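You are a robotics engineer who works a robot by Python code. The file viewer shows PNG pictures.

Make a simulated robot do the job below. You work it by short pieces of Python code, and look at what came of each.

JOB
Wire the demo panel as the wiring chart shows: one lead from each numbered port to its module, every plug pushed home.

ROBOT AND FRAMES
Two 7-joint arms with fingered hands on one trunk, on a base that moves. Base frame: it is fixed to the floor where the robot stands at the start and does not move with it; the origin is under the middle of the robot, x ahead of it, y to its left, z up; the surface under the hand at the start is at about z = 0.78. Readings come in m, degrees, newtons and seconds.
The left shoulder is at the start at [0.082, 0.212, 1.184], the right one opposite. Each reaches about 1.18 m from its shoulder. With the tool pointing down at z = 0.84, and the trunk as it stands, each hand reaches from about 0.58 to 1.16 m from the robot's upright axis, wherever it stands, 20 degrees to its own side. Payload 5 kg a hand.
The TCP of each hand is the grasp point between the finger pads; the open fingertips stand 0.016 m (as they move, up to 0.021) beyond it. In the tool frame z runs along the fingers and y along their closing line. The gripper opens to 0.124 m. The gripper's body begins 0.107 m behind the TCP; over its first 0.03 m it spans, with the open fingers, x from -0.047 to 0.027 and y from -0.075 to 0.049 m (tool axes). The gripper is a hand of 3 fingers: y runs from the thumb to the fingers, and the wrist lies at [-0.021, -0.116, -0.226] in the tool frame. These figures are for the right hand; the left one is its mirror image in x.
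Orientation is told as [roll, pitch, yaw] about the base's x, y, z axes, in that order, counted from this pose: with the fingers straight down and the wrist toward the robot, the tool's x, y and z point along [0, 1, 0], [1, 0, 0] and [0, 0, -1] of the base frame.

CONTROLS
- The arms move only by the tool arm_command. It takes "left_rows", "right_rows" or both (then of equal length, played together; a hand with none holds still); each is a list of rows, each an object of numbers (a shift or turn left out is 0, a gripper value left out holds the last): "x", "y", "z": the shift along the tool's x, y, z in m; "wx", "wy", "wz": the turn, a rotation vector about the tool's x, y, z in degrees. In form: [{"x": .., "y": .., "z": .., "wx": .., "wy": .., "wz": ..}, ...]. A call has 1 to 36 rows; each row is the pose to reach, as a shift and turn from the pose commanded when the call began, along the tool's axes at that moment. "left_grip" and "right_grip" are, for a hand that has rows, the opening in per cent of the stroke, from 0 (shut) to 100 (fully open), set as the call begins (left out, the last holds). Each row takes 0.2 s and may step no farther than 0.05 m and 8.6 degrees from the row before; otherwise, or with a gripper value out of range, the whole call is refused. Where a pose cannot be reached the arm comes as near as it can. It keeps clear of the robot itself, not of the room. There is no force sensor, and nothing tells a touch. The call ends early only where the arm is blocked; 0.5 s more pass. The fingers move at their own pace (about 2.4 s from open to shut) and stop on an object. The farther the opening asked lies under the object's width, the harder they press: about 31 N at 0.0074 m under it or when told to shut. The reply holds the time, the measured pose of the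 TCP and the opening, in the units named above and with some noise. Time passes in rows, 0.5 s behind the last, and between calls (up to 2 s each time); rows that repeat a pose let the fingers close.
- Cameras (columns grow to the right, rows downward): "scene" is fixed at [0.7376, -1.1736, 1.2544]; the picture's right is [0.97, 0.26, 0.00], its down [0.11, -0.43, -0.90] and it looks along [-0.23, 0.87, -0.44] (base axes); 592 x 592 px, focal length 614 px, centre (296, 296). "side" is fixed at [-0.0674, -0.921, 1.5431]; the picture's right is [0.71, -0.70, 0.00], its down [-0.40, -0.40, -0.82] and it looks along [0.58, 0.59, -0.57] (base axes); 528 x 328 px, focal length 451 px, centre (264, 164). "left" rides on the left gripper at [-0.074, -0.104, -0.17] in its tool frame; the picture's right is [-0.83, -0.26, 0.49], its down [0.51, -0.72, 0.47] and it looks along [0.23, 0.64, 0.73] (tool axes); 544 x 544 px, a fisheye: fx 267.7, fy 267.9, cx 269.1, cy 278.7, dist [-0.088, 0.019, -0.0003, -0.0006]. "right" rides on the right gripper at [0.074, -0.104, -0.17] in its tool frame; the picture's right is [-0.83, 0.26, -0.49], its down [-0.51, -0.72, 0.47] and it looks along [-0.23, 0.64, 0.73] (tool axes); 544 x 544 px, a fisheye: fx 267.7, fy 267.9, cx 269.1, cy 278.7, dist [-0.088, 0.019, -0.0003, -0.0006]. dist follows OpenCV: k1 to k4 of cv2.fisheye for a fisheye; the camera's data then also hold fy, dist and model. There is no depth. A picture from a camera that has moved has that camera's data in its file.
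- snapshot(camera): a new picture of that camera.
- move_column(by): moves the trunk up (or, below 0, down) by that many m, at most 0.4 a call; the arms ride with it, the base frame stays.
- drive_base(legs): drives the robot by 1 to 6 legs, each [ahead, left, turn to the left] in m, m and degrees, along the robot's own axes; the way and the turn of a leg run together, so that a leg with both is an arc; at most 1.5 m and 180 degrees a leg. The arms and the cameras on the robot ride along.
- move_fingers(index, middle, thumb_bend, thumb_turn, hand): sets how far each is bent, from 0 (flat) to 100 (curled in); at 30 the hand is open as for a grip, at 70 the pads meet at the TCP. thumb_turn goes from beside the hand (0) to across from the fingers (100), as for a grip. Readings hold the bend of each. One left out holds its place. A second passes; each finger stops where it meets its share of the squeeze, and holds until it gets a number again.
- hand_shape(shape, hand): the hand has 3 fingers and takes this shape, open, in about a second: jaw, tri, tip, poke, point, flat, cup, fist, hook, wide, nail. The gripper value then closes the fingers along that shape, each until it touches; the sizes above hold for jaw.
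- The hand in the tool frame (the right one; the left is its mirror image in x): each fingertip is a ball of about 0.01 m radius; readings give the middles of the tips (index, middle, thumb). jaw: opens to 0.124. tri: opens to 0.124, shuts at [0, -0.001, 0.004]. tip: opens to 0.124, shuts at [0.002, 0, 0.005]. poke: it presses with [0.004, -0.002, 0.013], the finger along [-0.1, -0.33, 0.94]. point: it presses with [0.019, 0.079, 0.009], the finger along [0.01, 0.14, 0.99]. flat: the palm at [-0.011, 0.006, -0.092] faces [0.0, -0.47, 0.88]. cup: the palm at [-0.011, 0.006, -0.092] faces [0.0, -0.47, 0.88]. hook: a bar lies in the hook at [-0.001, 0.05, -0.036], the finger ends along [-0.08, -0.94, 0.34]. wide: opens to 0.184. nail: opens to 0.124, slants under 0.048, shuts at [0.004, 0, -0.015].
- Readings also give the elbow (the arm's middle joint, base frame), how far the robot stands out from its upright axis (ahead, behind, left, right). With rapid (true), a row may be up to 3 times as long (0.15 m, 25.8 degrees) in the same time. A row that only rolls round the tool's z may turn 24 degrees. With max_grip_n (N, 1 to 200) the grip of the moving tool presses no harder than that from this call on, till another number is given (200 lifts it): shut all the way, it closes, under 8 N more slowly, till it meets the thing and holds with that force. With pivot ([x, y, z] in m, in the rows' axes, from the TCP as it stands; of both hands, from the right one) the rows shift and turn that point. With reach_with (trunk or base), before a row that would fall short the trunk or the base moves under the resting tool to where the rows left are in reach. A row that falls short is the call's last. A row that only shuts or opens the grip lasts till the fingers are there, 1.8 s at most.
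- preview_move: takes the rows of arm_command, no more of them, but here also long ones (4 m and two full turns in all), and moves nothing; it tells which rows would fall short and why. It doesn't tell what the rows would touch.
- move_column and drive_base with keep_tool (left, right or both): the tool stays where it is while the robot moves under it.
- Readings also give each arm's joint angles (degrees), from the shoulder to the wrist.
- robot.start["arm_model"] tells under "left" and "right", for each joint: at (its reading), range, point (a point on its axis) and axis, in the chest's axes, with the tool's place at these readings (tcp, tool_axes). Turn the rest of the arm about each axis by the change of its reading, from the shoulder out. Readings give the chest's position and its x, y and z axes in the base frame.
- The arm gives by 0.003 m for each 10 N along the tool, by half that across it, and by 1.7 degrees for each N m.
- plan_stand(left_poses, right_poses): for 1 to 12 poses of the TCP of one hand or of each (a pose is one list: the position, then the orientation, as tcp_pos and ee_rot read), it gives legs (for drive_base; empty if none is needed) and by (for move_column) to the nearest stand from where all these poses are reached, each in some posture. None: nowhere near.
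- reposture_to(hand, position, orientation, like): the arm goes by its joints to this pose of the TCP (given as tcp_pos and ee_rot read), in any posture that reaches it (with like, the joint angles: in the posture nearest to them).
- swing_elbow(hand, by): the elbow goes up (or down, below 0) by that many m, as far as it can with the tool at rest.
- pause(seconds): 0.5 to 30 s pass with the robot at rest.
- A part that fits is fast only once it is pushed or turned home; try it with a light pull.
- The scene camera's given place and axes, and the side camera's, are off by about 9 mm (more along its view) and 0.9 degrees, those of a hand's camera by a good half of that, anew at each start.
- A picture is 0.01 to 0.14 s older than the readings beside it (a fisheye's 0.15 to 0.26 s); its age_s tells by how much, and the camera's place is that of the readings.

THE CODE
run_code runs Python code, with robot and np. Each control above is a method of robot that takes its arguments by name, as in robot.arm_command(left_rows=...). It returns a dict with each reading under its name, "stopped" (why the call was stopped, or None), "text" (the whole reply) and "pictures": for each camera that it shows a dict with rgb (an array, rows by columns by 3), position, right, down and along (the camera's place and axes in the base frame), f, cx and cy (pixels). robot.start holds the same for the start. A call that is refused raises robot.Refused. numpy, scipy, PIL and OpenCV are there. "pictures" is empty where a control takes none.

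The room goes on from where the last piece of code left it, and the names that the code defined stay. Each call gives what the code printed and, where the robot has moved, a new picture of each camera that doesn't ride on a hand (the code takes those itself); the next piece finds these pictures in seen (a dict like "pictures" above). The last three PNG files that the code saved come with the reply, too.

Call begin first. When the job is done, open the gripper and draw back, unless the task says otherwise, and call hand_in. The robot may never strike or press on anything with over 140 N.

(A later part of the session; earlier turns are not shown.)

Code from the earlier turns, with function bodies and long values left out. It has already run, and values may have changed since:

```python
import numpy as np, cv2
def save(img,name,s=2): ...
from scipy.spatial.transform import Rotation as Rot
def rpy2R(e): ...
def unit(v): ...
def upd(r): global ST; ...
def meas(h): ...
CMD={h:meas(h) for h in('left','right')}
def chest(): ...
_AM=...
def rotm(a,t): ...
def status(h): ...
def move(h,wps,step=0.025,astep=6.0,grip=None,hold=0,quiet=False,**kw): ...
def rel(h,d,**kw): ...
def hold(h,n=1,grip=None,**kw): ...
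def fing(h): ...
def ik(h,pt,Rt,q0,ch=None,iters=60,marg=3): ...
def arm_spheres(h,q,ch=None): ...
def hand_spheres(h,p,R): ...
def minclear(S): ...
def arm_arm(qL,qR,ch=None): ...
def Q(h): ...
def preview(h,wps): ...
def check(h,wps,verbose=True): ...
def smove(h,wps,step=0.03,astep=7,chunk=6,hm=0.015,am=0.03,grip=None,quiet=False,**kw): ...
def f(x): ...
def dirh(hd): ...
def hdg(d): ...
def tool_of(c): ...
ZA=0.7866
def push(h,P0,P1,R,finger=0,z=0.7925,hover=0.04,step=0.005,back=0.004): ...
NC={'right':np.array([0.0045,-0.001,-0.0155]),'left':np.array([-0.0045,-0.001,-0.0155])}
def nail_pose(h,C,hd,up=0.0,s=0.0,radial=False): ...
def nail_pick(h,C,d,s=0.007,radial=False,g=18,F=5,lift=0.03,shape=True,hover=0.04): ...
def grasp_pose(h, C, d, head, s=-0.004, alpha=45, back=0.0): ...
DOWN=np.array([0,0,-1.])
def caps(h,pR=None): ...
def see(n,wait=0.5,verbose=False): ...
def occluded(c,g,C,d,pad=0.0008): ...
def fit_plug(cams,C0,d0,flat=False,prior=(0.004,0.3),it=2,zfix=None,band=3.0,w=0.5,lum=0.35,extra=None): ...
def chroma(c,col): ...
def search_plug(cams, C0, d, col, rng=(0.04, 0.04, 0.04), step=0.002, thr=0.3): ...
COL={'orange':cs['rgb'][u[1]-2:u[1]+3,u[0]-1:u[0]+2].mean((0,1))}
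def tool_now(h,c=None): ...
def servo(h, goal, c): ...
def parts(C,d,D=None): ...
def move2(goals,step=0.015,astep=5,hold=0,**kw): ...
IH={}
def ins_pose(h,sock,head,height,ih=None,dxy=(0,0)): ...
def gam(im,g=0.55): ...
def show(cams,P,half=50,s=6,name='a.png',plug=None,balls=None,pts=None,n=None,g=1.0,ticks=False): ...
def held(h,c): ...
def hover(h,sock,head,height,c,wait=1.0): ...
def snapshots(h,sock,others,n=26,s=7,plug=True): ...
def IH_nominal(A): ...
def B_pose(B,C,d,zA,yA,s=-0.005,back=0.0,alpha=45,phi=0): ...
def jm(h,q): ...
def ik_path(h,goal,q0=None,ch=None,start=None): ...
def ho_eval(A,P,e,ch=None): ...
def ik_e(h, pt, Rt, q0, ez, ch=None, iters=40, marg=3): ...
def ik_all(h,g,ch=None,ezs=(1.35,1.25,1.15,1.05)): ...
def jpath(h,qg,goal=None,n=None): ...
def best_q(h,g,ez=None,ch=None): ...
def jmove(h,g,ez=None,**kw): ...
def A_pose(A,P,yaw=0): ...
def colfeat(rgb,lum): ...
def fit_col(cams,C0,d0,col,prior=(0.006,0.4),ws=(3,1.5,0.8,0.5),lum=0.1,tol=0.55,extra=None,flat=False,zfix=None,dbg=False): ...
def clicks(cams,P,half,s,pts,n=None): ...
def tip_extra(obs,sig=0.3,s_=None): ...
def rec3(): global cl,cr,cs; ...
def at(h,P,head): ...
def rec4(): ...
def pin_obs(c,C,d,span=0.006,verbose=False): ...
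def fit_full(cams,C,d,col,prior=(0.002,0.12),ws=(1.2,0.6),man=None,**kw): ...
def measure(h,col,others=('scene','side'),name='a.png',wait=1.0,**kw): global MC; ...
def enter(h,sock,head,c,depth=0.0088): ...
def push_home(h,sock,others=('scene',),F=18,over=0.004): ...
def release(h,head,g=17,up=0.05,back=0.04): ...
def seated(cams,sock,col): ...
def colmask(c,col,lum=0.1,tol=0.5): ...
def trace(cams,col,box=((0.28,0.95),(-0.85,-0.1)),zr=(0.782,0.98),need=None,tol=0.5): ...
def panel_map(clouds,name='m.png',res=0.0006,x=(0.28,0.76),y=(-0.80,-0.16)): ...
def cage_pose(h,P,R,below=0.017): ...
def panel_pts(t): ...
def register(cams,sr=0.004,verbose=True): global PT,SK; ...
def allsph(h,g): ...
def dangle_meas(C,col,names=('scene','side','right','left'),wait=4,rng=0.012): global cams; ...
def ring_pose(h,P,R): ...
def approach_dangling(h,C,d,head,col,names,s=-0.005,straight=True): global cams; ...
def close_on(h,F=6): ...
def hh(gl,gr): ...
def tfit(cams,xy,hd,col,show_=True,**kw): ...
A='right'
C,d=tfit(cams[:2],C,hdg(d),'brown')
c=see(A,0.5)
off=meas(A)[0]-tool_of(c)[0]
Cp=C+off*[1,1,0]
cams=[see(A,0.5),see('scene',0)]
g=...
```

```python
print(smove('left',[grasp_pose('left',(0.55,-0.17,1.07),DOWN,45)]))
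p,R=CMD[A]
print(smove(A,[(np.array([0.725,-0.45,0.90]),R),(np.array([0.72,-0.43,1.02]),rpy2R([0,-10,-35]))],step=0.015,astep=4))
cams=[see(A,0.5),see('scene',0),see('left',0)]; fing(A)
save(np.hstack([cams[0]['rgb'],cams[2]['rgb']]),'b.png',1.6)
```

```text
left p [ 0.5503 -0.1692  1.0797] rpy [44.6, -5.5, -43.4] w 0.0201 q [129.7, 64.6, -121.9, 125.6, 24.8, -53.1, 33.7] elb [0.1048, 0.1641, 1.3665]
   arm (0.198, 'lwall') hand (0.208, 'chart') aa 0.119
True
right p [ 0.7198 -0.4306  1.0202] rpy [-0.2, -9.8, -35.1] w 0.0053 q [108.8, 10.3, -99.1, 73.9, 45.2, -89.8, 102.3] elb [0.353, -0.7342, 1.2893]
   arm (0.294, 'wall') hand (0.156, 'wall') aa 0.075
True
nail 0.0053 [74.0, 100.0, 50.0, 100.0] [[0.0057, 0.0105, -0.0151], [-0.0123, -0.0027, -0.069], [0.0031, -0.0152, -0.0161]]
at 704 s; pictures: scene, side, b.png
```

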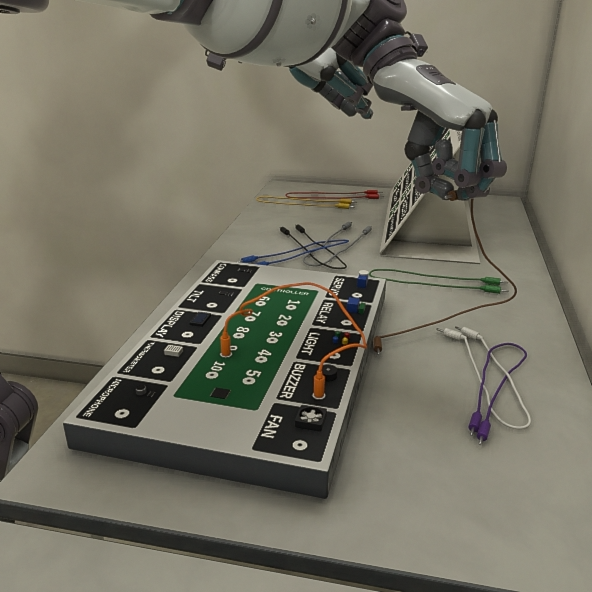

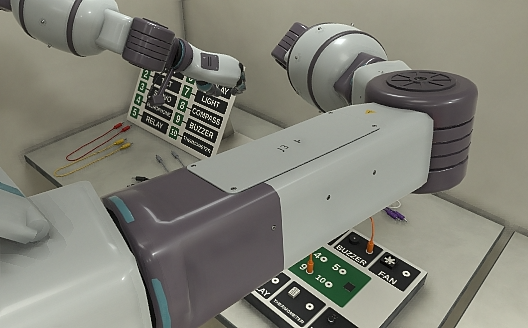

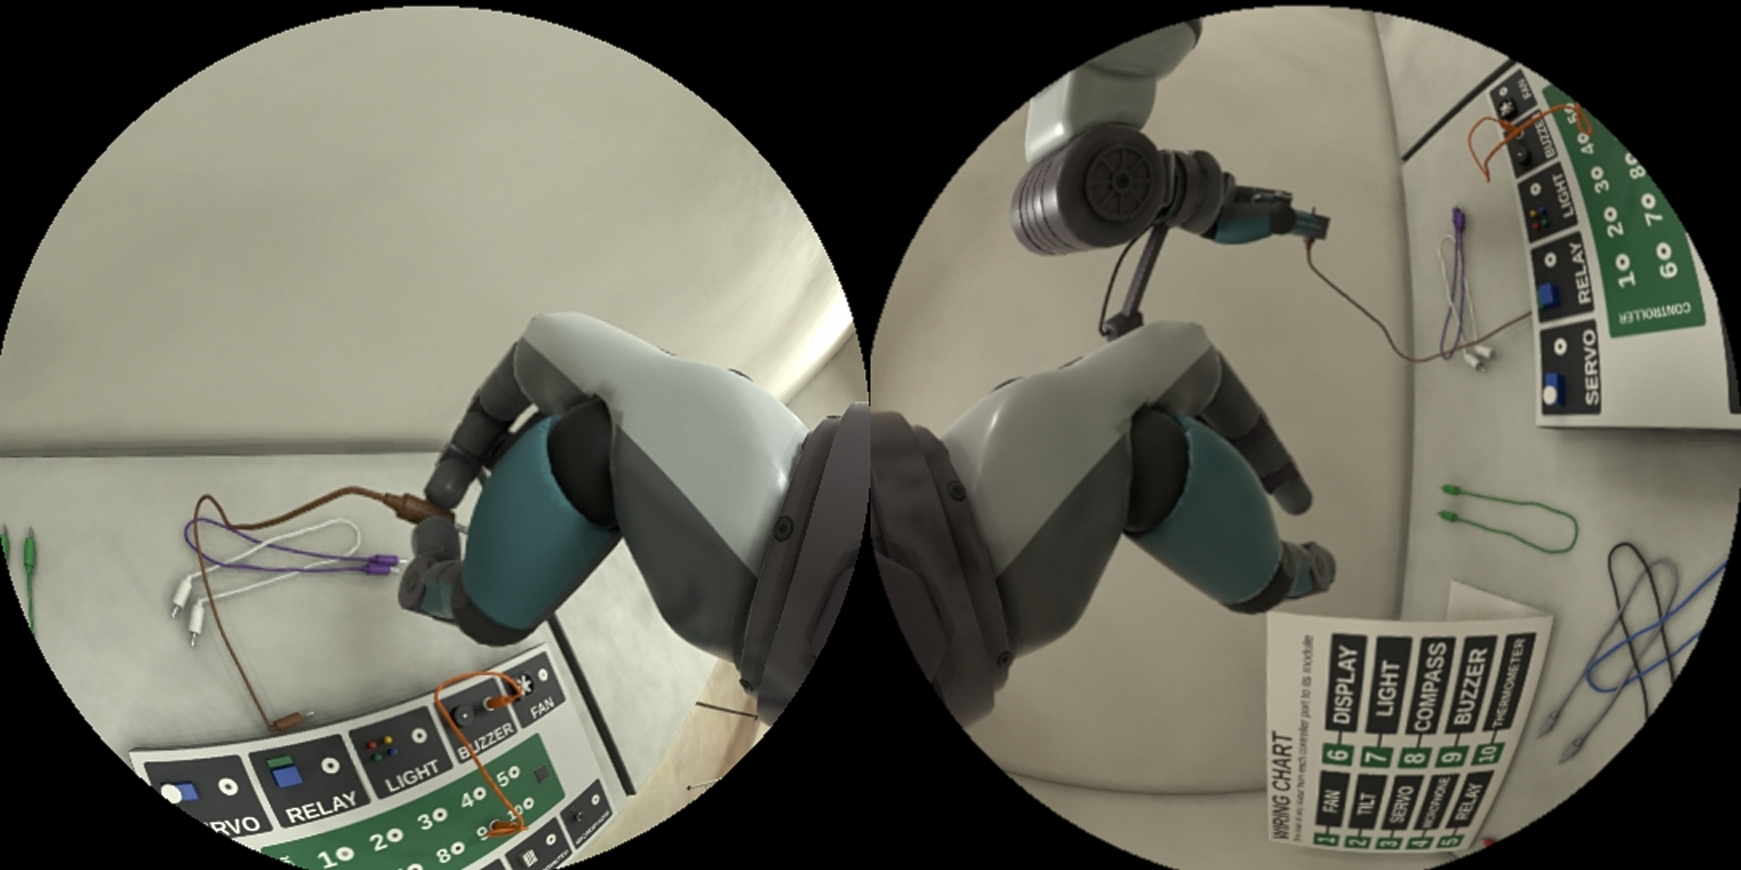

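```python
print({h:_AM[h]['rg'].tolist() for h in _AM})
for rp in ([0,-30,0],[0,-45,0],[0,-60,0],[0,-45,20],[0,-60,20]):
    for P in ([0.66,-0.56,1.40],):
        W=[(np.array([0.70,-0.43,1.25]),rpy2R([0,-25,-15])),(np.array([0.69,-0.47,1.40]),rpy2R([0,rp[1],rp[2]/2])),(np.array(P),rpy2R(rp))]
        print(rp,check(A,W,False),preview(A,W)[0])
```

```text
{'left': [[-66.0, 170.0], [-23.0, 147.0], [-147.0, 147.0], [2.0, 144.0], [-164.0, 164.0], [-115.0, 115.0], [-172.0, 172.0]], 'right': [[-66.0, 170.0], [-23.0, 147.0], [-147.0, 147.0], [2.0, 144.0], [-164.0, 164.0], [-115.0, 115.0], [-172.0, 172.0]]}
[0, -30, 0] {'hand': (0.158, 'wall'), 'arm': (0.304, 'wall'), 'aa': 0.076, 'ok': True, 'q': array([133.,  40., -91., 104.,  48., -71.,  71.])} True
[0, -45, 0] {'hand': (0.158, 'wall'), 'arm': (0.304, 'wall'), 'aa': 0.076, 'ok': True, 'q': array([132.,  43., -96., 112.,  28., -69.,  84.])} True
[0, -60, 0] {'hand': (0.158, 'wall'), 'arm': (0.298, 'mini'), 'aa': 0.076, 'ok': True, 'q': array([ 132.,   43., -102.,  116.,    6.,  -71.,   97.])} True
[0, -45, 20] {'hand': (0.158, 'wall'), 'arm': (0.276, 'mini'), 'aa': 0.076, 'ok': True, 'q': array([131.,  50., -95., 110.,  35., -42.,  72.])} True
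[0, -60, 20] {'hand': (0.158, 'wall'), 'arm': (0.251, 'mini'), 'aa': 0.076, 'ok': True, 'q': array([128.,  52., -98., 114.,   2., -41.,  97.])} True
at 704 s; pictures: scene, side
```

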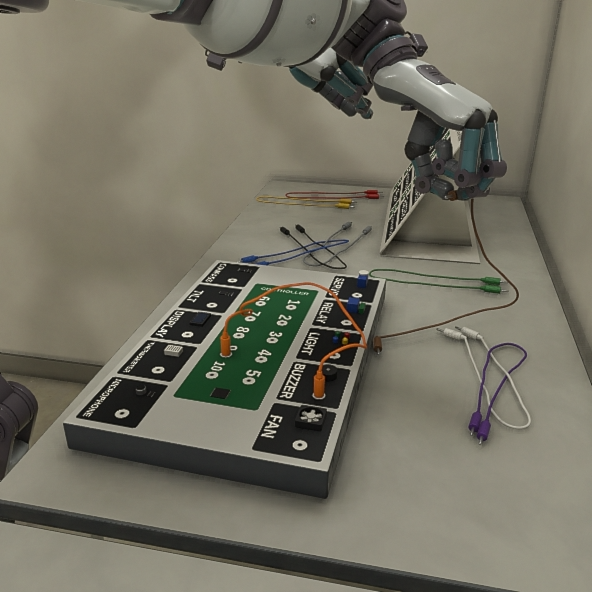

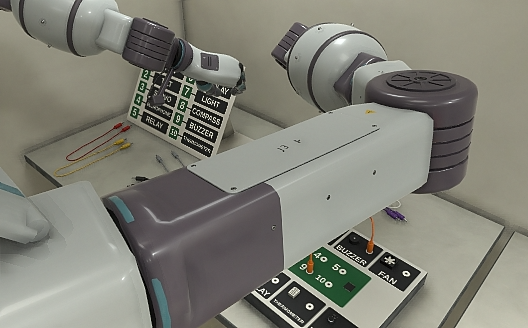

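```python
W=[(np.array([0.70,-0.42,1.15]),rpy2R([0,-22,-20])),(np.array([0.68,-0.42,1.27]),rpy2R([0,-28,-10])),(np.array([0.68,-0.45,1.40]),rpy2R([0,-40,0])),(np.array([0.66,-0.56,1.41]),rpy2R([0,-40,0]))]
print(smove(A,W,step=0.015,astep=4)); fing(A)
cams=[see('scene',3),see('side',0),see('left',0),see('right',0)]
p,R=meas(A); C0=p+R@(NC[A]+[0.025,0,0])+[0,0,-0.43]
C,sc=search_plug(cams,C0,DOWN,COL['brown'],rng=(0.04,0.04,0.05),step=0.003); print(C0,C,sc)
show(cams,C,50,4,'a.png',plug=(C,DOWN),g=0.8,ticks=True,n=4)
```

```text
right p [ 0.6595 -0.5598  1.4083] rpy [0.0, -40.1, -0.1] w 0.0051 q [135.0, 41.7, -95.5, 109.5, 36.4, -69.1, 80.3] elb [0.2226, -0.9729, 1.462]
   arm (0.324, 'mini') hand (0.243, 'wall') aa 0.312
True
nail 0.0051 [75.0, 100.0, 50.0, 100.0] [[0.0057, 0.0105, -0.0151], [-0.0123, -0.0027, -0.069], [0.0031, -0.0152, -0.0161]]
[ 0.6492 -0.5306  0.9893] [ 0.6392 -0.5046  0.9813] 0.71760698584457
at 716 s; pictures: scene, side, a.png
```

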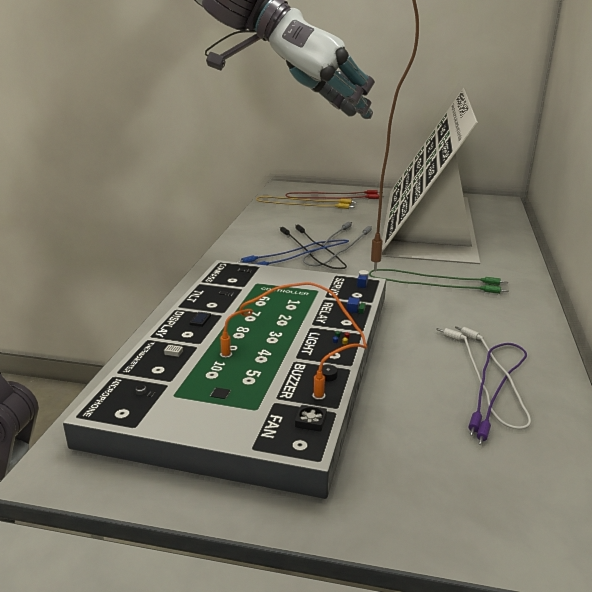

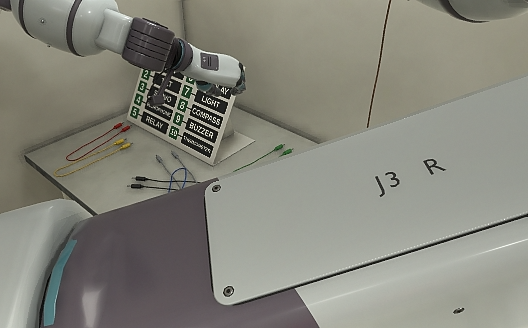

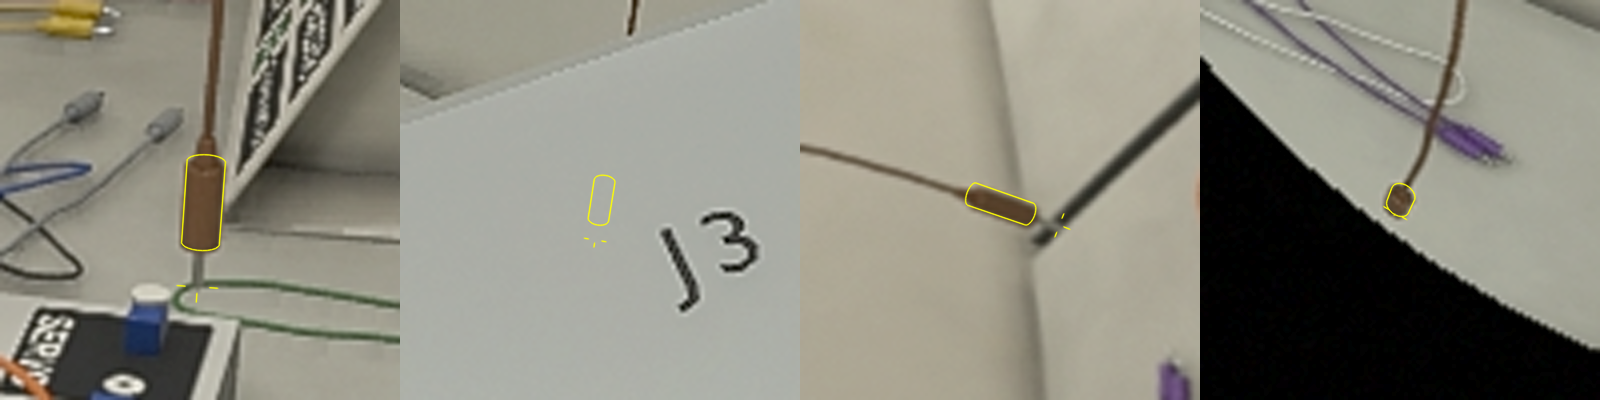

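```python
B='left'; HEAD=10; col='brown'
print(smove(B,[grasp_pose(B,C,DOWN,HEAD,back=0.07)]))
C,d=dangle_meas(C,col,('scene','left','right'),wait=2); print(C,d)
C,d=approach_dangling(B,C,d,HEAD,col,('scene',))
show(cams,C,40,5,'a.png',plug=(C,d),g=0.8,ticks=True)
```

```text
left p [ 0.5692 -0.5163  0.9914] rpy [45.1, -5.2, -78.3] w 0.0201 q [117.1, 32.5, -118.0, 113.4, 14.3, -38.6, 37.3] elb [0.3003, -0.0286, 1.3428]
   arm (0.255, 'panel') hand (0.159, 'panel') aa 0.233
True
[ 0.6403 -0.5083  0.9787] [ 0.003  -0.0066 -1.    ]
err [ 2.  -2.  -4.3] d [-0.01 -0.   -1.  ] nr 7
err [ 1.1 -0.4 -0.4] d [ 0.06 -0.03 -1.  ] nr 7
err [0.1 0.1 0.4] d [ 0.1  -0.04 -0.99] nr 7
at 730 s; pictures: scene, side, a.png
```

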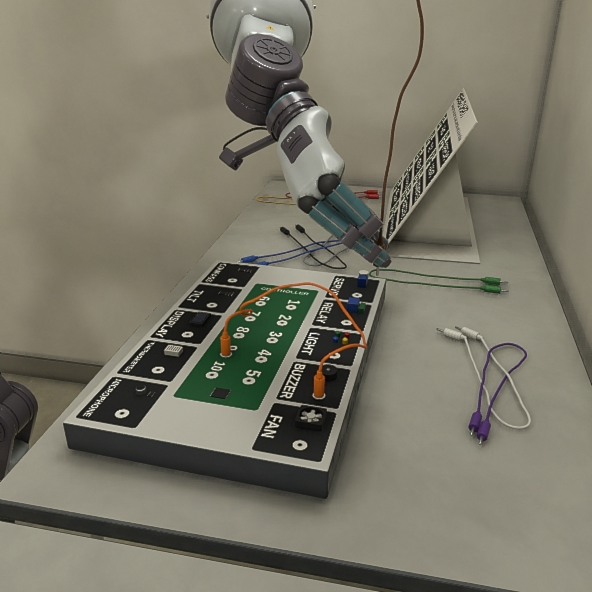

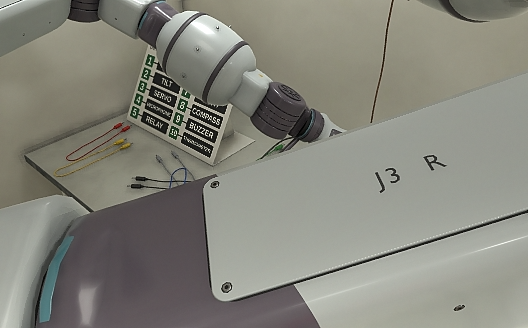

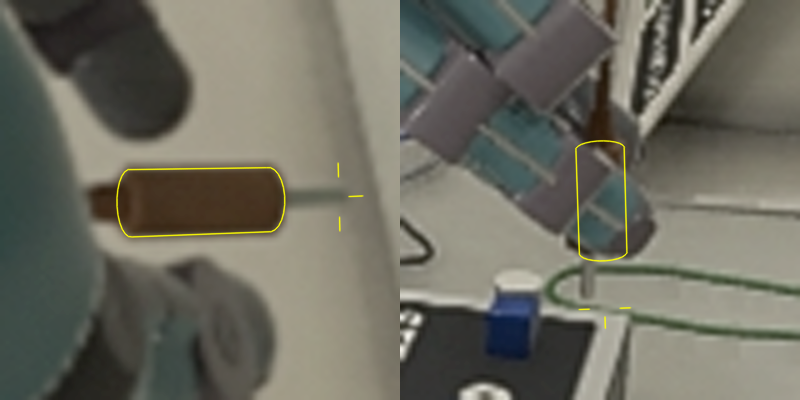

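```python
def center_on(h,C,d,head,col,s=-0.005,names=('scene',)):
    global cams
    for k in range(3):
        cams=[see(h,1.0)]+[see(n,0) for n in names]
        C1,d1=fit_col(cams[:1],C,d,col,ws=(1.2,0.5),prior=(0.002,0.02))
        v=unit(C-cams[0]['position']); e=C1-C; e-=v*(e@v); C1=C+e
        g=grasp_pose(h,C1+d*s-DOWN*s,DOWN,head,s=s); er=g[0]-tool_of(cams[0])[0]; print('plug moved',(e*1000).round(1),'err',(er*1000).round(1),'nr',cams[0].get('nr'))
        if abs(er@dirh(head))<0.0007 and np.linalg.norm(er)<0.0016: break
        move(h,[servo(h,g,cams[0])],hold=1,quiet=True)
    return C1,d
C,d=center_on(B,np.array([0.6403,-0.5083,0.9787]),DOWN,HEAD,col)
show(cams,C,40,5,'b.png',plug=(C,d),g=0.8,ticks=True)
print(close_on(B))
IH[B]=(np.array([-0.005,-0.001,0.007]),unit([-0.75,-0.12,0.65]))
measure(B,col,others=('scene',))
```

```text
plug moved [-0.4  0.6 -1.6] err [-3.7  1.4  1.8] nr 7
plug moved [-0.4  0.3 -1.5] err [-0.3 -0.2  0.4] nr 7
tip 0.0101 [67.0, 100.0, 67.0, 100.0] [[-0.0027, 0.0144, 0.0046], [0.0128, -0.0036, -0.0705], [-0.0006, -0.0141, 0.0034]]
True
pin obs [('le', np.float64(-0.0)), ('le', np.float64(-0.0)), ('le', np.float64(0.0)), ('sc', np.float64(0.0))]
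IH (array([-0.0041, -0.0008,  0.0097]), array([-0.7075, -0.1077,  0.6984])) tip [-0.023  -0.0036  0.0284] tip change mm [2.1 0.6 4. ] nr 7 d [-0.011  0.014 -1.   ]
tip 0.0101 [67.0, 100.0, 67.0, 100.0] [[-0.0027, 0.0144, 0.0046], [0.0123, -0.0017, -0.0702], [-0.0006, -0.0141, 0.0034]]
at 737 s; pictures: scene, side, b.png, a.png
```

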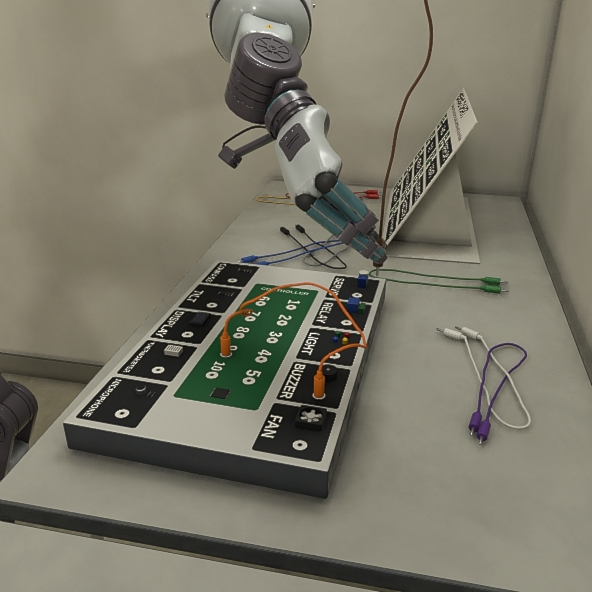

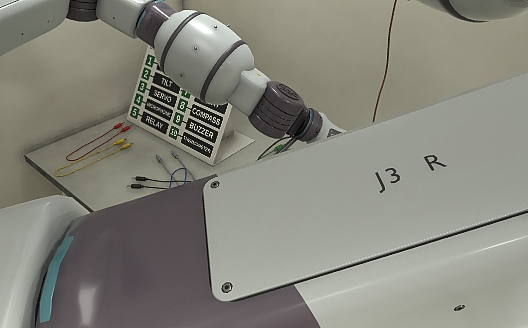

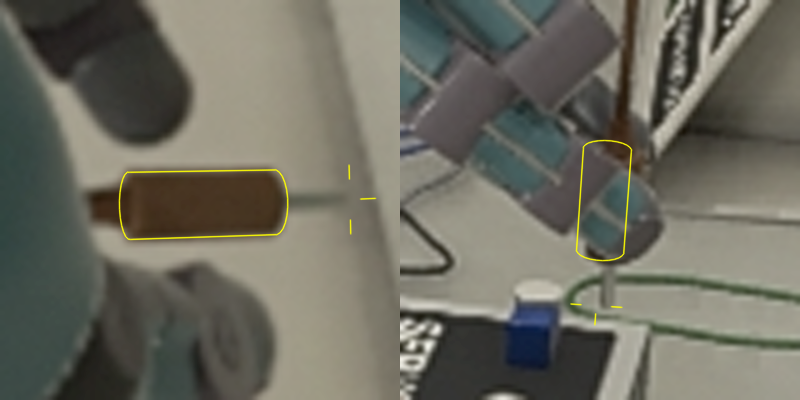

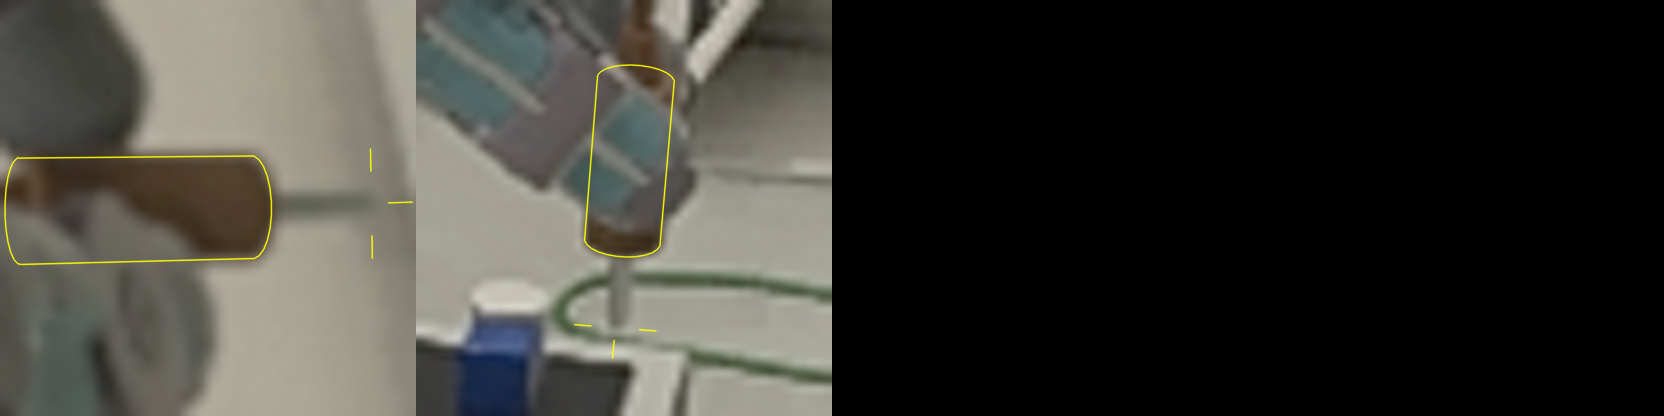

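```python
def sim2(seq,n=6):
    # seq: list of {h:pose}; checks both arms moving together
    q={h:Q(h) for h in CMD}; cur=dict(CMD); ch=chest(); out=[]
    for G in seq:
        o=dict(aa=9,env=(9,''),ok=True,jm=999,dmax=0)
        for i in range(1,n+1):
            P={}
            for h in CMD:
                p0,R0_=cur[h]; p1,R1=G.get(h,cur[h]); t=i/n
                p=p0+(np.array(p1)-p0)*t; R=R0_@Rot.from_rotvec(Rot.from_matrix(R0_.T@R1).as_rotvec()*t).as_matrix(); P[h]=p
                q[h],ok=ik(h,p,R,q[h],ch); o['ok']&=ok; o['jm']=min(o['jm'],round(jm(h,q[h])))
                o['env']=min(o['env'],minclear(np.vstack([arm_spheres(h,q[h],ch),hand_spheres(h,p,R)])))
            o['aa']=min(o['aa'],round(arm_arm(q['left'],q['right'],ch),3)); o['dmax']=max(o['dmax'],round(float(np.linalg.norm(P['left']-P['right'])),3))
        cur.update(G); o['qL']=q['left'].round(0); o['qR']=q['right'].round(0); out.append(o); print(o)
    return out
RL=CMD['left'][1]
S=[{'left':(np.array([0.62,-0.45,1.05]),RL),'right':(np.array([0.68,-0.64,1.30]),rpy2R([0,-35,5]))},
   {'left':(np.array([0.62,-0.44,1.25]),RL),'right':(np.array([0.69,-0.67,1.10]),rpy2R([0,-25,10]))},
   {'left':(np.array([0.64,-0.47,1.35]),RL),'right':(np.array([0.66,-0.56,1.03]),rpy2R([0,-25,10]))}]
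sim2(S)
```

```text
{'aa': 0.2, 'env': (0.164, 'panel'), 'ok': True, 'jm': 25, 'dmax': 0.404, 'qL': array([ 126.,   37., -122.,  110.,   23.,  -27.,   32.]), 'qR': array([128.,  51., -99., 109.,  35., -55.,  75.])}
{'aa': 0.09, 'env': (0.189, 'mini'), 'ok': True, 'jm': 10, 'dmax': 0.283, 'qL': array([ 155.,   32., -137.,  110.,   53.,  -16.,   23.]), 'qR': array([ 117.,   52., -105.,  104.,   32.,  -42.,   74.])}
{'aa': 0.128, 'env': (0.17, 'mini'), 'ok': True, 'jm': 3, 'dmax': 0.333, 'qL': array([ 165.,   23., -141.,  102.,   99.,  -10.,  -12.]), 'qR': array([ 109.,   43., -103.,  107.,   20.,  -52.,   86.])}
at 737 s; pictures: none, as the robot has not moved
```

```python
def tilt(R,head,up): return rotm(np.cross(dirh(head),[0,0,1]),np.radians(up))@R
for hd,up in ((10,20),(25,15),(25,0),(40,0)):
    R2=tilt(rotm([0,0,1],np.radians(hd-10))@RL,hd,up); print(hd,up,(R2@IH['left'][1]).round(2))
    S=[{'left':(np.array([0.62,-0.45,1.05]),RL),'right':(np.array([0.68,-0.64,1.30]),rpy2R([0,-35,5]))},
       {'left':(np.array([0.63,-0.44,1.25]),R2),'right':(np.array([0.69,-0.67,1.10]),rpy2R([0,-25,10]))},
       {'left':(np.array([0.66,-0.49,1.35]),R2),'right':(np.array([0.67,-0.57,1.03]),rpy2R([0,-25,10]))}]
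    sim2(S); print(preview('left',[s['left'] for s in S])[0])
```

```text
10 20 [ 0.32  0.07 -0.94]
{'aa': 0.2, 'env': (0.164, 'panel'), 'ok': True, 'jm': 25, 'dmax': 0.404, 'qL': array([ 126.,   37., -122.,  110.,   23.,  -27.,   32.]), 'qR': array([128.,  51., -99., 109.,  35., -55.,  75.])}
{'aa': 0.088, 'env': (0.189, 'mini'), 'ok': True, 'jm': 25, 'dmax': 0.281, 'qL': array([ 138.,   41., -119.,  116.,   19.,  -35.,   28.]), 'qR': array([ 117.,   52., -105.,  104.,   32.,  -42.,   74.])}
{'aa': 0.116, 'env': (0.17, 'mini'), 'ok': True, 'jm': 22, 'dmax': 0.33, 'qL': array([ 148.,   32., -121.,  108.,   34.,  -30.,   24.]), 'qR': array([ 109.,   44., -104.,  105.,   20.,  -50.,   85.])}
True
25 15 [ 0.22  0.12 -0.97]
{'aa': 0.2, 'env': (0.164, 'panel'), 'ok': True, 'jm': 25, 'dmax': 0.404, 'qL': array([ 126.,   37., -122.,  110.,   23.,  -27.,   32.]), 'qR': array([128.,  51., -99., 109.,  35., -55.,  75.])}
{'aa': 0.083, 'env': (0.189, 'mini'), 'ok': True, 'jm': 25, 'dmax': 0.281, 'qL': array([ 141.,   34., -119.,  115.,   29.,  -51.,   33.]), 'qR': array([ 117.,   52., -105.,  104.,   32.,  -42.,   74.])}
{'aa': 0.121, 'env': (0.17, 'mini'), 'ok': True, 'jm': 23, 'dmax': 0.33, 'qL': array([ 147.,   27., -117.,  105.,   44.,  -47.,   26.]), 'qR': array([ 109.,   44., -104.,  105.,   20.,  -50.,   85.])}
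False
25 0 [-0.02  0.01 -1.  ]
{'aa': 0.2, 'env': (0.164, 'panel'), 'ok': True, 'jm': 25, 'dmax': 0.404, 'qL': array([ 126.,   37., -122.,  110.,   23.,  -27.,   32.]), 'qR': array([128.,  51., -99., 109.,  35., -55.,  75.])}
{'aa': 0.09, 'env': (0.189, 'mini'), 'ok': True, 'jm': 22, 'dmax': 0.281, 'qL': array([ 148.,   32., -125.,  110.,   51.,  -38.,   30.]), 'qR': array([ 117.,   52., -105.,  104.,   32.,  -42.,   74.])}
{'aa': 0.14, 'env': (0.17, 'mini'), 'ok': True, 'jm': 16, 'dmax': 0.33, 'qL': array([ 154.,   24., -124.,   99.,   71.,  -35.,   18.]), 'qR': array([ 109.,   44., -104.,  105.,   20.,  -50.,   85.])}
True
40 0 [-0.02  0.01 -1.  ]
{'aa': 0.2, 'env': (0.164, 'panel'), 'ok': True, 'jm': 25, 'dmax': 0.404, 'qL': array([ 126.,   37., -122.,  110.,   23.,  -27.,   32.]), 'qR': array([128.,  51., -99., 109.,  35., -55.,  75.])}
{'aa': 0.082, 'env': (0.189, 'mini'), 'ok': True, 'jm': 25, 'dmax': 0.281, 'qL': array([ 144.,   29., -119.,  109.,   51.,  -56.,   38.]), 'qR': array([ 117.,   52., -105.,  104.,   32.,  -42.,   74.])}
{'aa': 0.14, 'env': (0.17, 'mini'), 'ok': True, 'jm': 22, 'dmax': 0.33, 'qL': array([ 148.,   22., -115.,   97.,   64.,  -55.,   28.]), 'qR': array([ 109.,   44., -104.,  105.,   20.,  -50.,   85.])}
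False
at 737 s; pictures: scene, side
```

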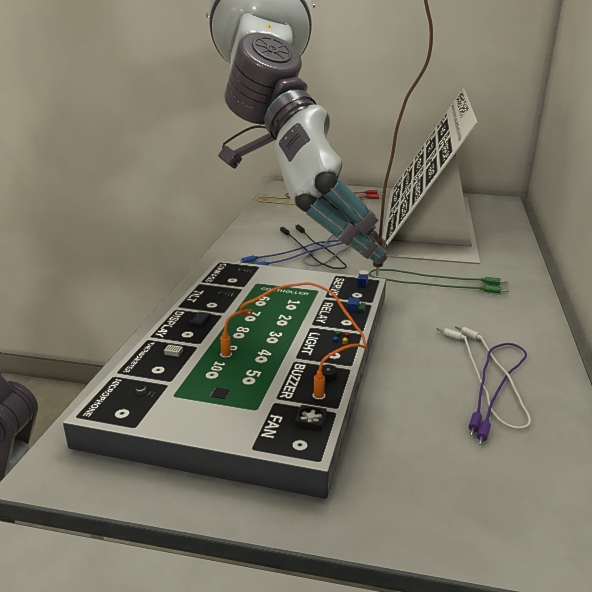

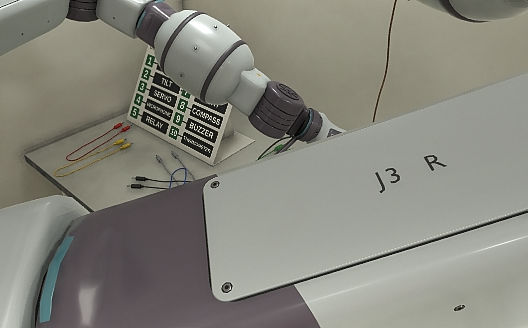

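```python
R2=tilt(RL,10,12)
S=[{'left':(np.array([0.62,-0.45,1.05]),RL),'right':(np.array([0.68,-0.64,1.30]),rpy2R([0,-35,5]))},
   {'left':(np.array([0.63,-0.44,1.25]),R2),'right':(np.array([0.70,-0.67,1.10]),rpy2R([0,-25,10]))},
   {'left':(np.array([0.65,-0.49,1.35]),R2),'right':(np.array([0.68,-0.565,1.05]),rpy2R([0,-20,5]))}]
for G in S:
    ok=move2(G,step=0.02); print(ok,round(arm_arm(Q('left'),Q('right')),3))
    if not ok: break
fing('left'); fing('right'); status('left'); status('right')
cams=[see('left',0.5),see('right',0)]
save(np.hstack([c['rgb'] for c in cams]),'b.png',1.6)
```

```text
True 0.205
True 0.119
True 0.134
tip 0.0101 [67.0, 100.0, 67.0, 100.0] [[-0.0027, 0.0144, 0.0046], [0.0123, -0.0017, -0.0702], [-0.0006, -0.0141, 0.0034]]
nail 0.0048 [75.0, 100.0, 50.0, 100.0] [[0.0052, 0.011, -0.0151], [-0.0123, -0.0027, -0.069], [0.0031, -0.0152, -0.0161]]
left p [ 0.6473 -0.4886  1.3487] rpy [57.1, -5.8, -79.4] w 0.0101 q [149.6, 32.3, -120.2, 106.2, 51.3, -28.0, 13.9] elb [0.2156, -0.026, 1.5654]
right p [ 0.6793 -0.5656  1.0494] rpy [-0.2, -19.9, 4.9] w 0.0048 q [112.0, 40.6, -103.6, 102.9, 30.6, -56.0, 82.1] elb [0.2628, -0.9677, 1.3161]
at 744 s; pictures: scene, side, b.png
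```

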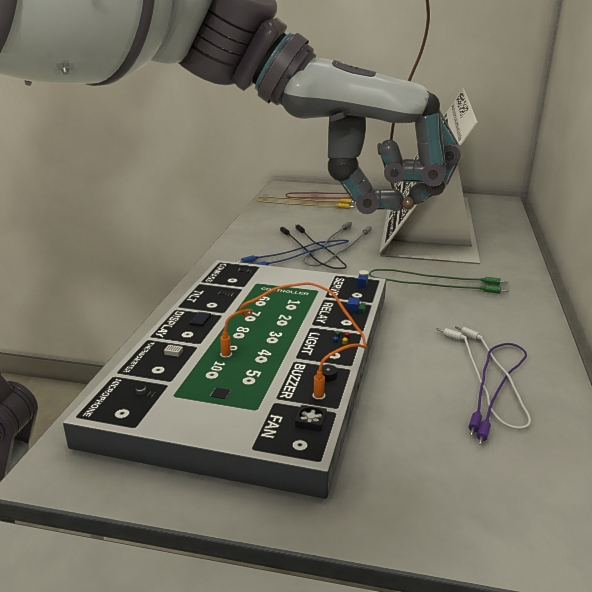

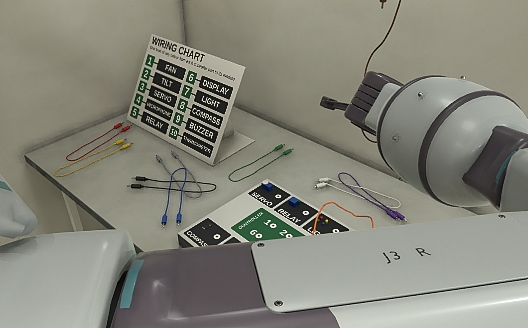

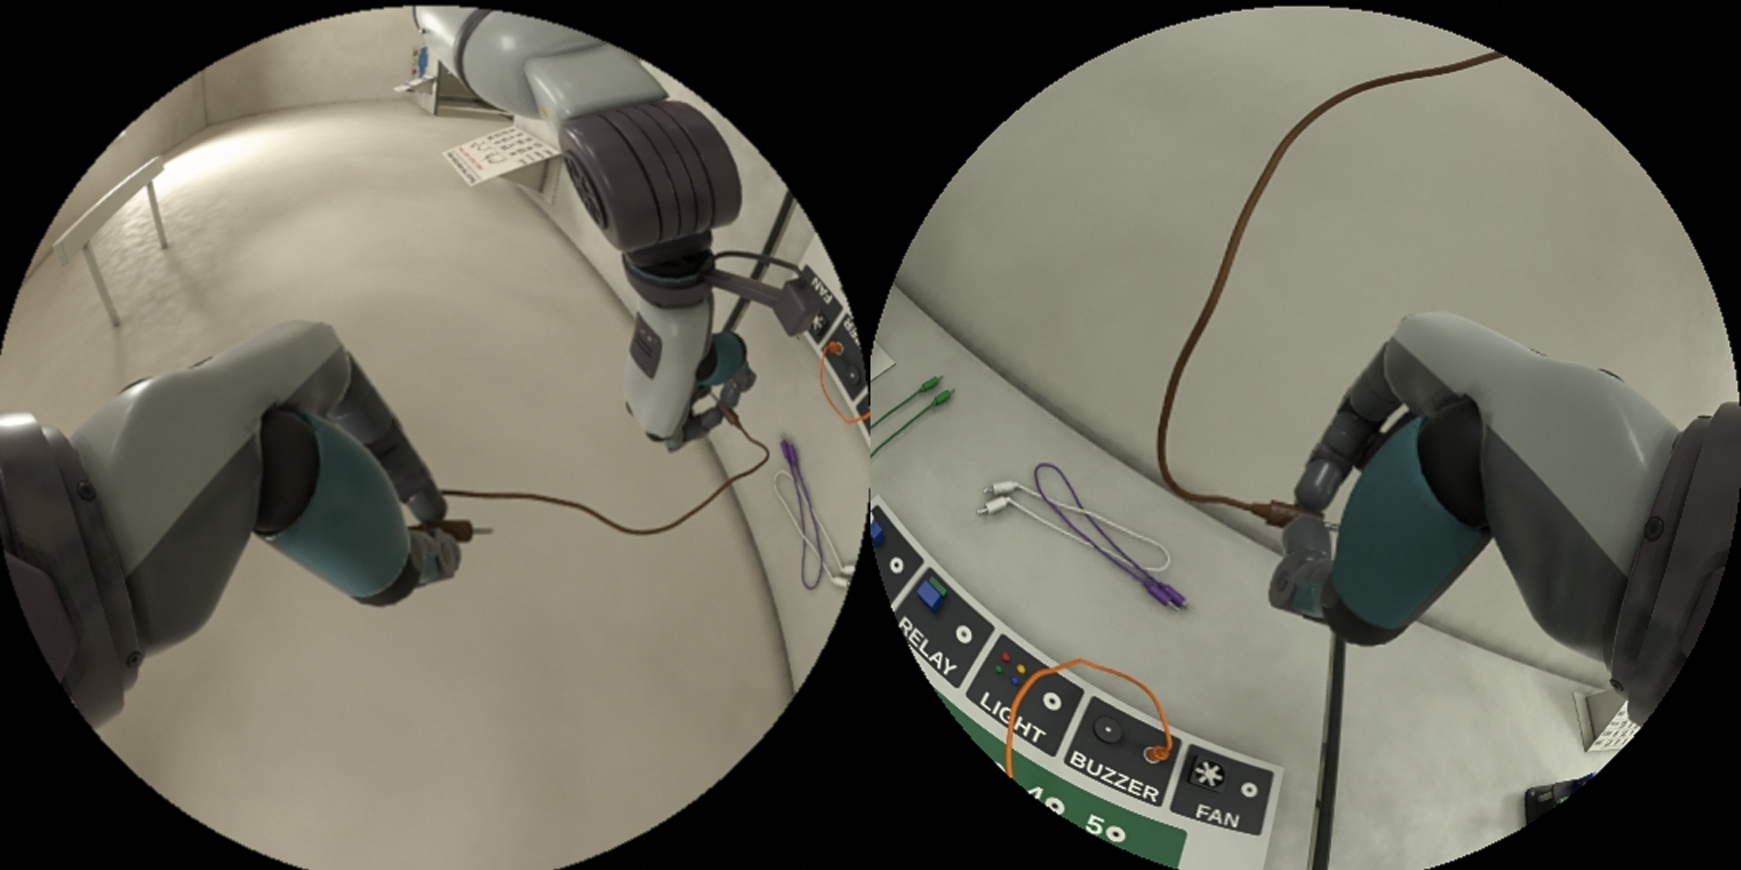

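```python
rel(A,[0,0.01,-0.045],step=0.012,quiet=True)
hold(A,1,32,max_grip_n=6); hold(A,3)
rel(A,[0,-0.05,0.01],step=0.012,quiet=True)
cams=[see('scene',1.0),see('left',0),see('right',0)]; fing('left')
save(np.hstack([c['rgb'] for c in cams[1:]]),'b.png',1.6)
```

```text
tip 0.0102 [67.0, 100.0, 67.0, 100.0] [[-0.0027, 0.0144, 0.0046], [0.0123, -0.0017, -0.0702], [-0.0004, -0.0145, 0.0033]]
at 750 s; pictures: scene, side, b.png
```

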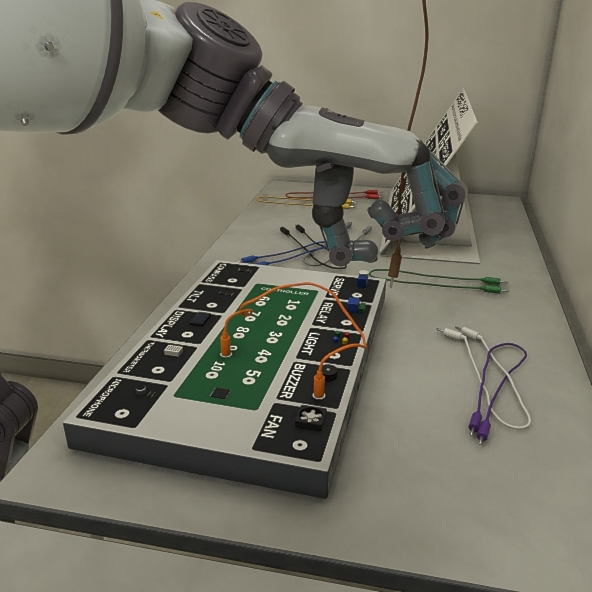

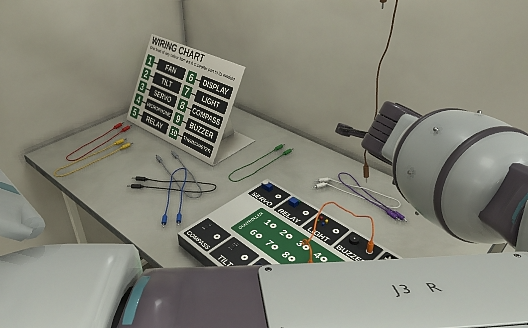

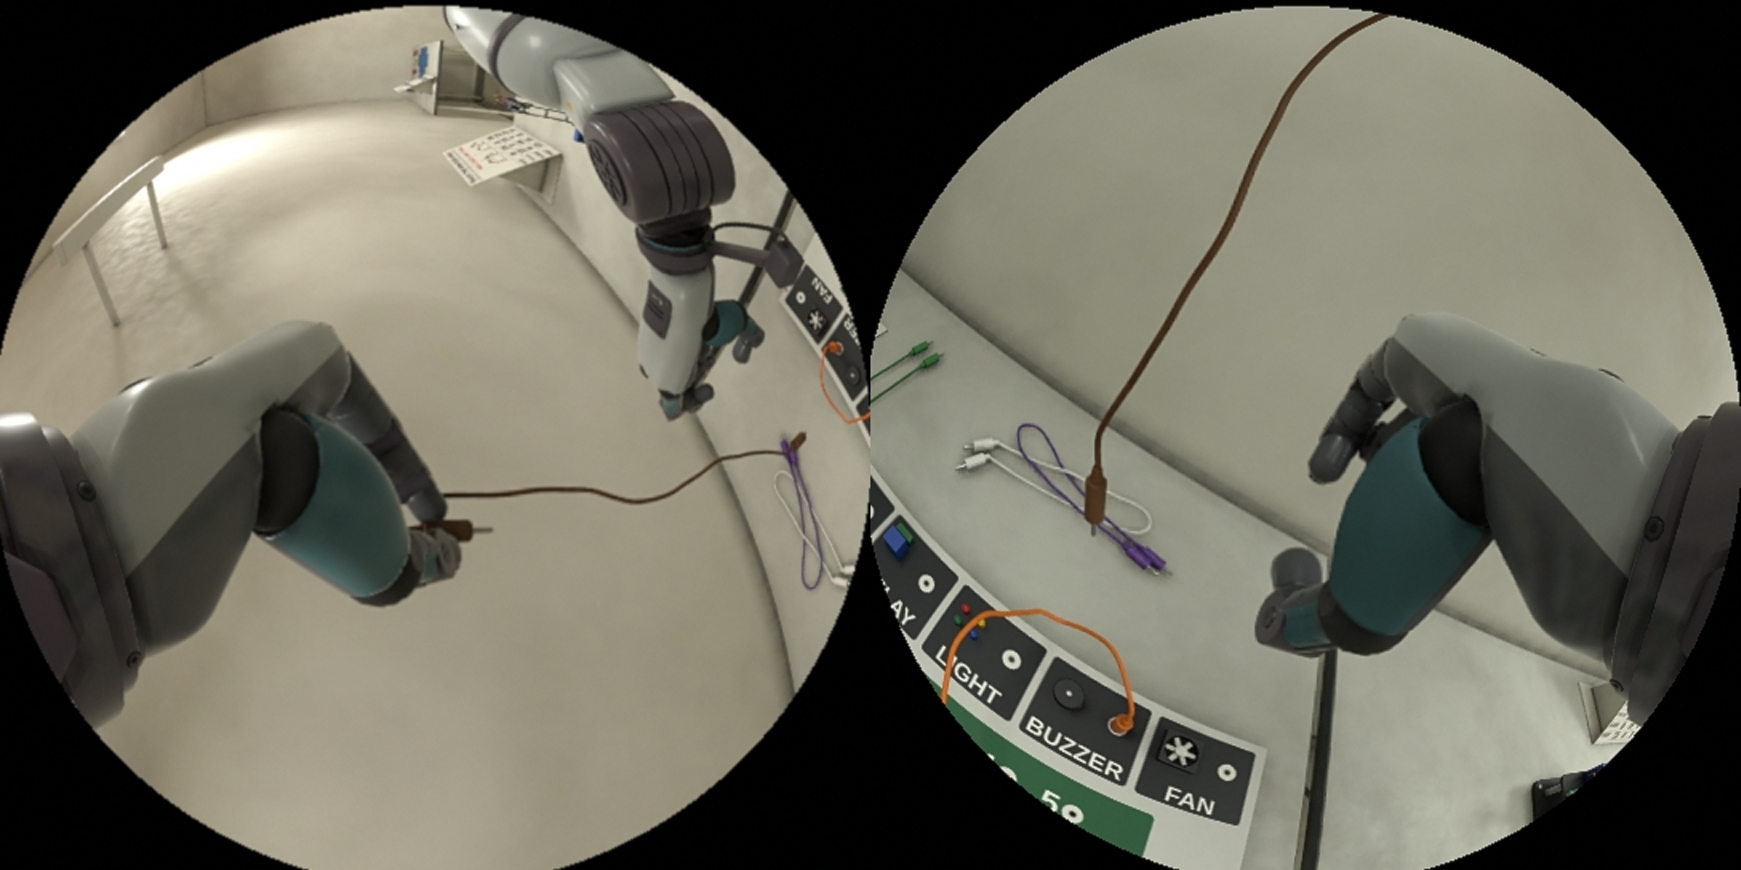

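```python
C,sc=search_plug([see('scene',0),see('side',0),see('right',0)],[0.67,-0.51,0.96],DOWN,COL[col],rng=(0.04,0.04,0.04),step=0.003); print(C,sc)
HR=-10
rel(A,[-0.05,-0.01,0.03],quiet=True)
upd(robot.hand_shape(shape='tip',hand=A)); hold(A,1,22,max_grip_n=6)
print(smove(A,[grasp_pose(A,C,DOWN,HR,back=0.07)]))
def dmeas(C,d,col,names,wait=1.0,rng=0.012,**kw):
    global cams
    cams=[see(n,wait if i==0 else 0) for i,n in enumerate(names)]
    if rng: C,sc=search_plug(cams,C,d,COL[col],rng=(rng,rng,rng),step=0.002)
    C,d=fit_col(cams,C,d,col,ws=(1.0,0.5),prior=(0.004,0.15),**kw); print('C',C.round(4),'d',d.round(2),'nr',[c.get('nr') for c in cams]); return C,d
C,d=dmeas(C,DOWN,col,('right','scene'),2); C,d=dmeas(C,d,col,('right','scene'),0.5,0)
show(cams,C,40,5,'a.png',plug=(C,d),g=0.8,ticks=True)
```

```text
[ 0.663 -0.505  0.971] 0.9277559264543142
right p [ 0.5914 -0.4921  0.9791] rpy [-45.0, -5.3, 78.5] w 0.0287 q [120.2, 37.1, -124.8, 111.4, 7.9, -30.0, 42.5] elb [0.275, -0.9464, 1.3643]
   arm (0.243, 'panel') hand (0.147, 'panel') aa 0.205
True
C [ 0.6618 -0.5042  0.9625] d [-0.08 -0.17 -0.98] nr [12, None]
C [ 0.6622 -0.5086  0.9645] d [-0.08 -0.19 -0.98] nr [12, None]
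at 760 s; pictures: scene, side, a.png
```

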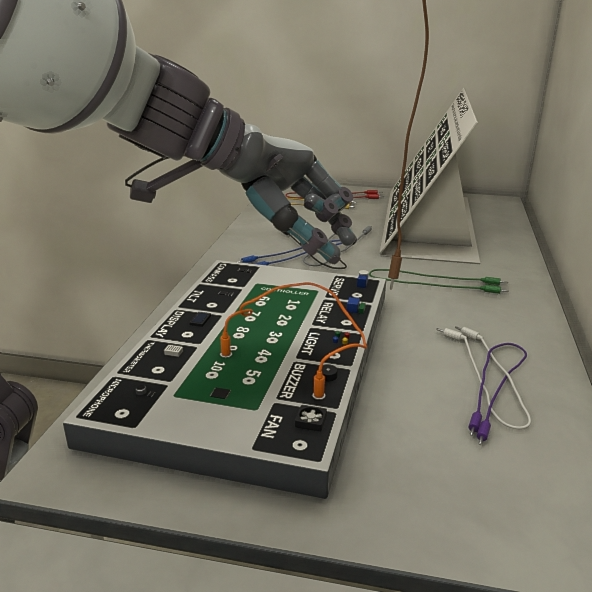

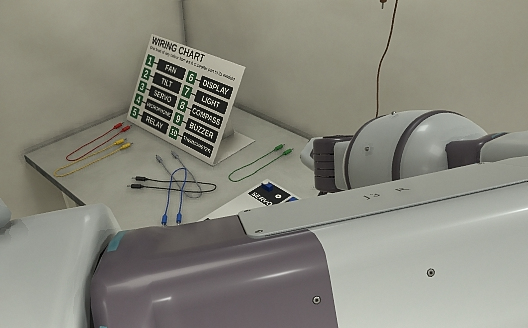

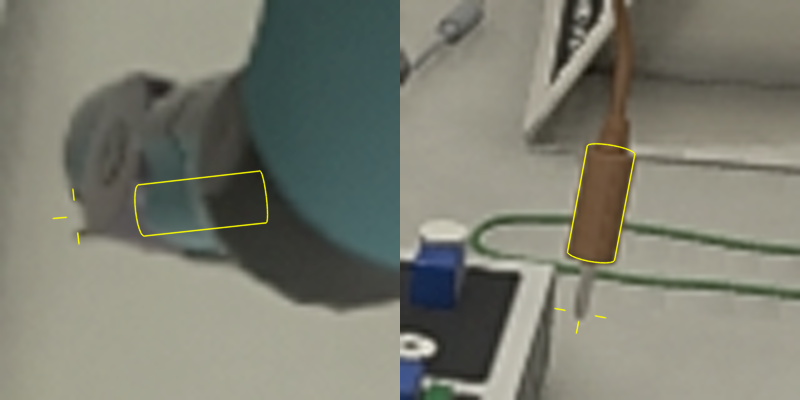

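```python
def peek_pose(h,C,head): 
    g=grasp_pose(h,C,DOWN,head,back=0.05); return g[0]+[0,0,0.04],g[1]
print(smove(A,[peek_pose(A,C,HR)],quiet=True))
C,d=dmeas(C,d,col,('right','scene'),1); C,d=dmeas(C,d,col,('right','scene'),0.5,0); C,d=dmeas(C,d,col,('right','scene'),0.5,0)
show(cams,C,40,5,'a.png',plug=(C,d),g=0.8,ticks=True)
```

```text
True
C [ 0.6624 -0.5112  0.9651] d [-0.07 -0.27 -0.96] nr [9, None]
C [ 0.6624 -0.5112  0.9651] d [-0.07 -0.26 -0.96] nr [9, None]
C [ 0.6624 -0.5112  0.9651] d [-0.07 -0.27 -0.96] nr [9, None]
at 763 s; pictures: scene, side, a.png
```

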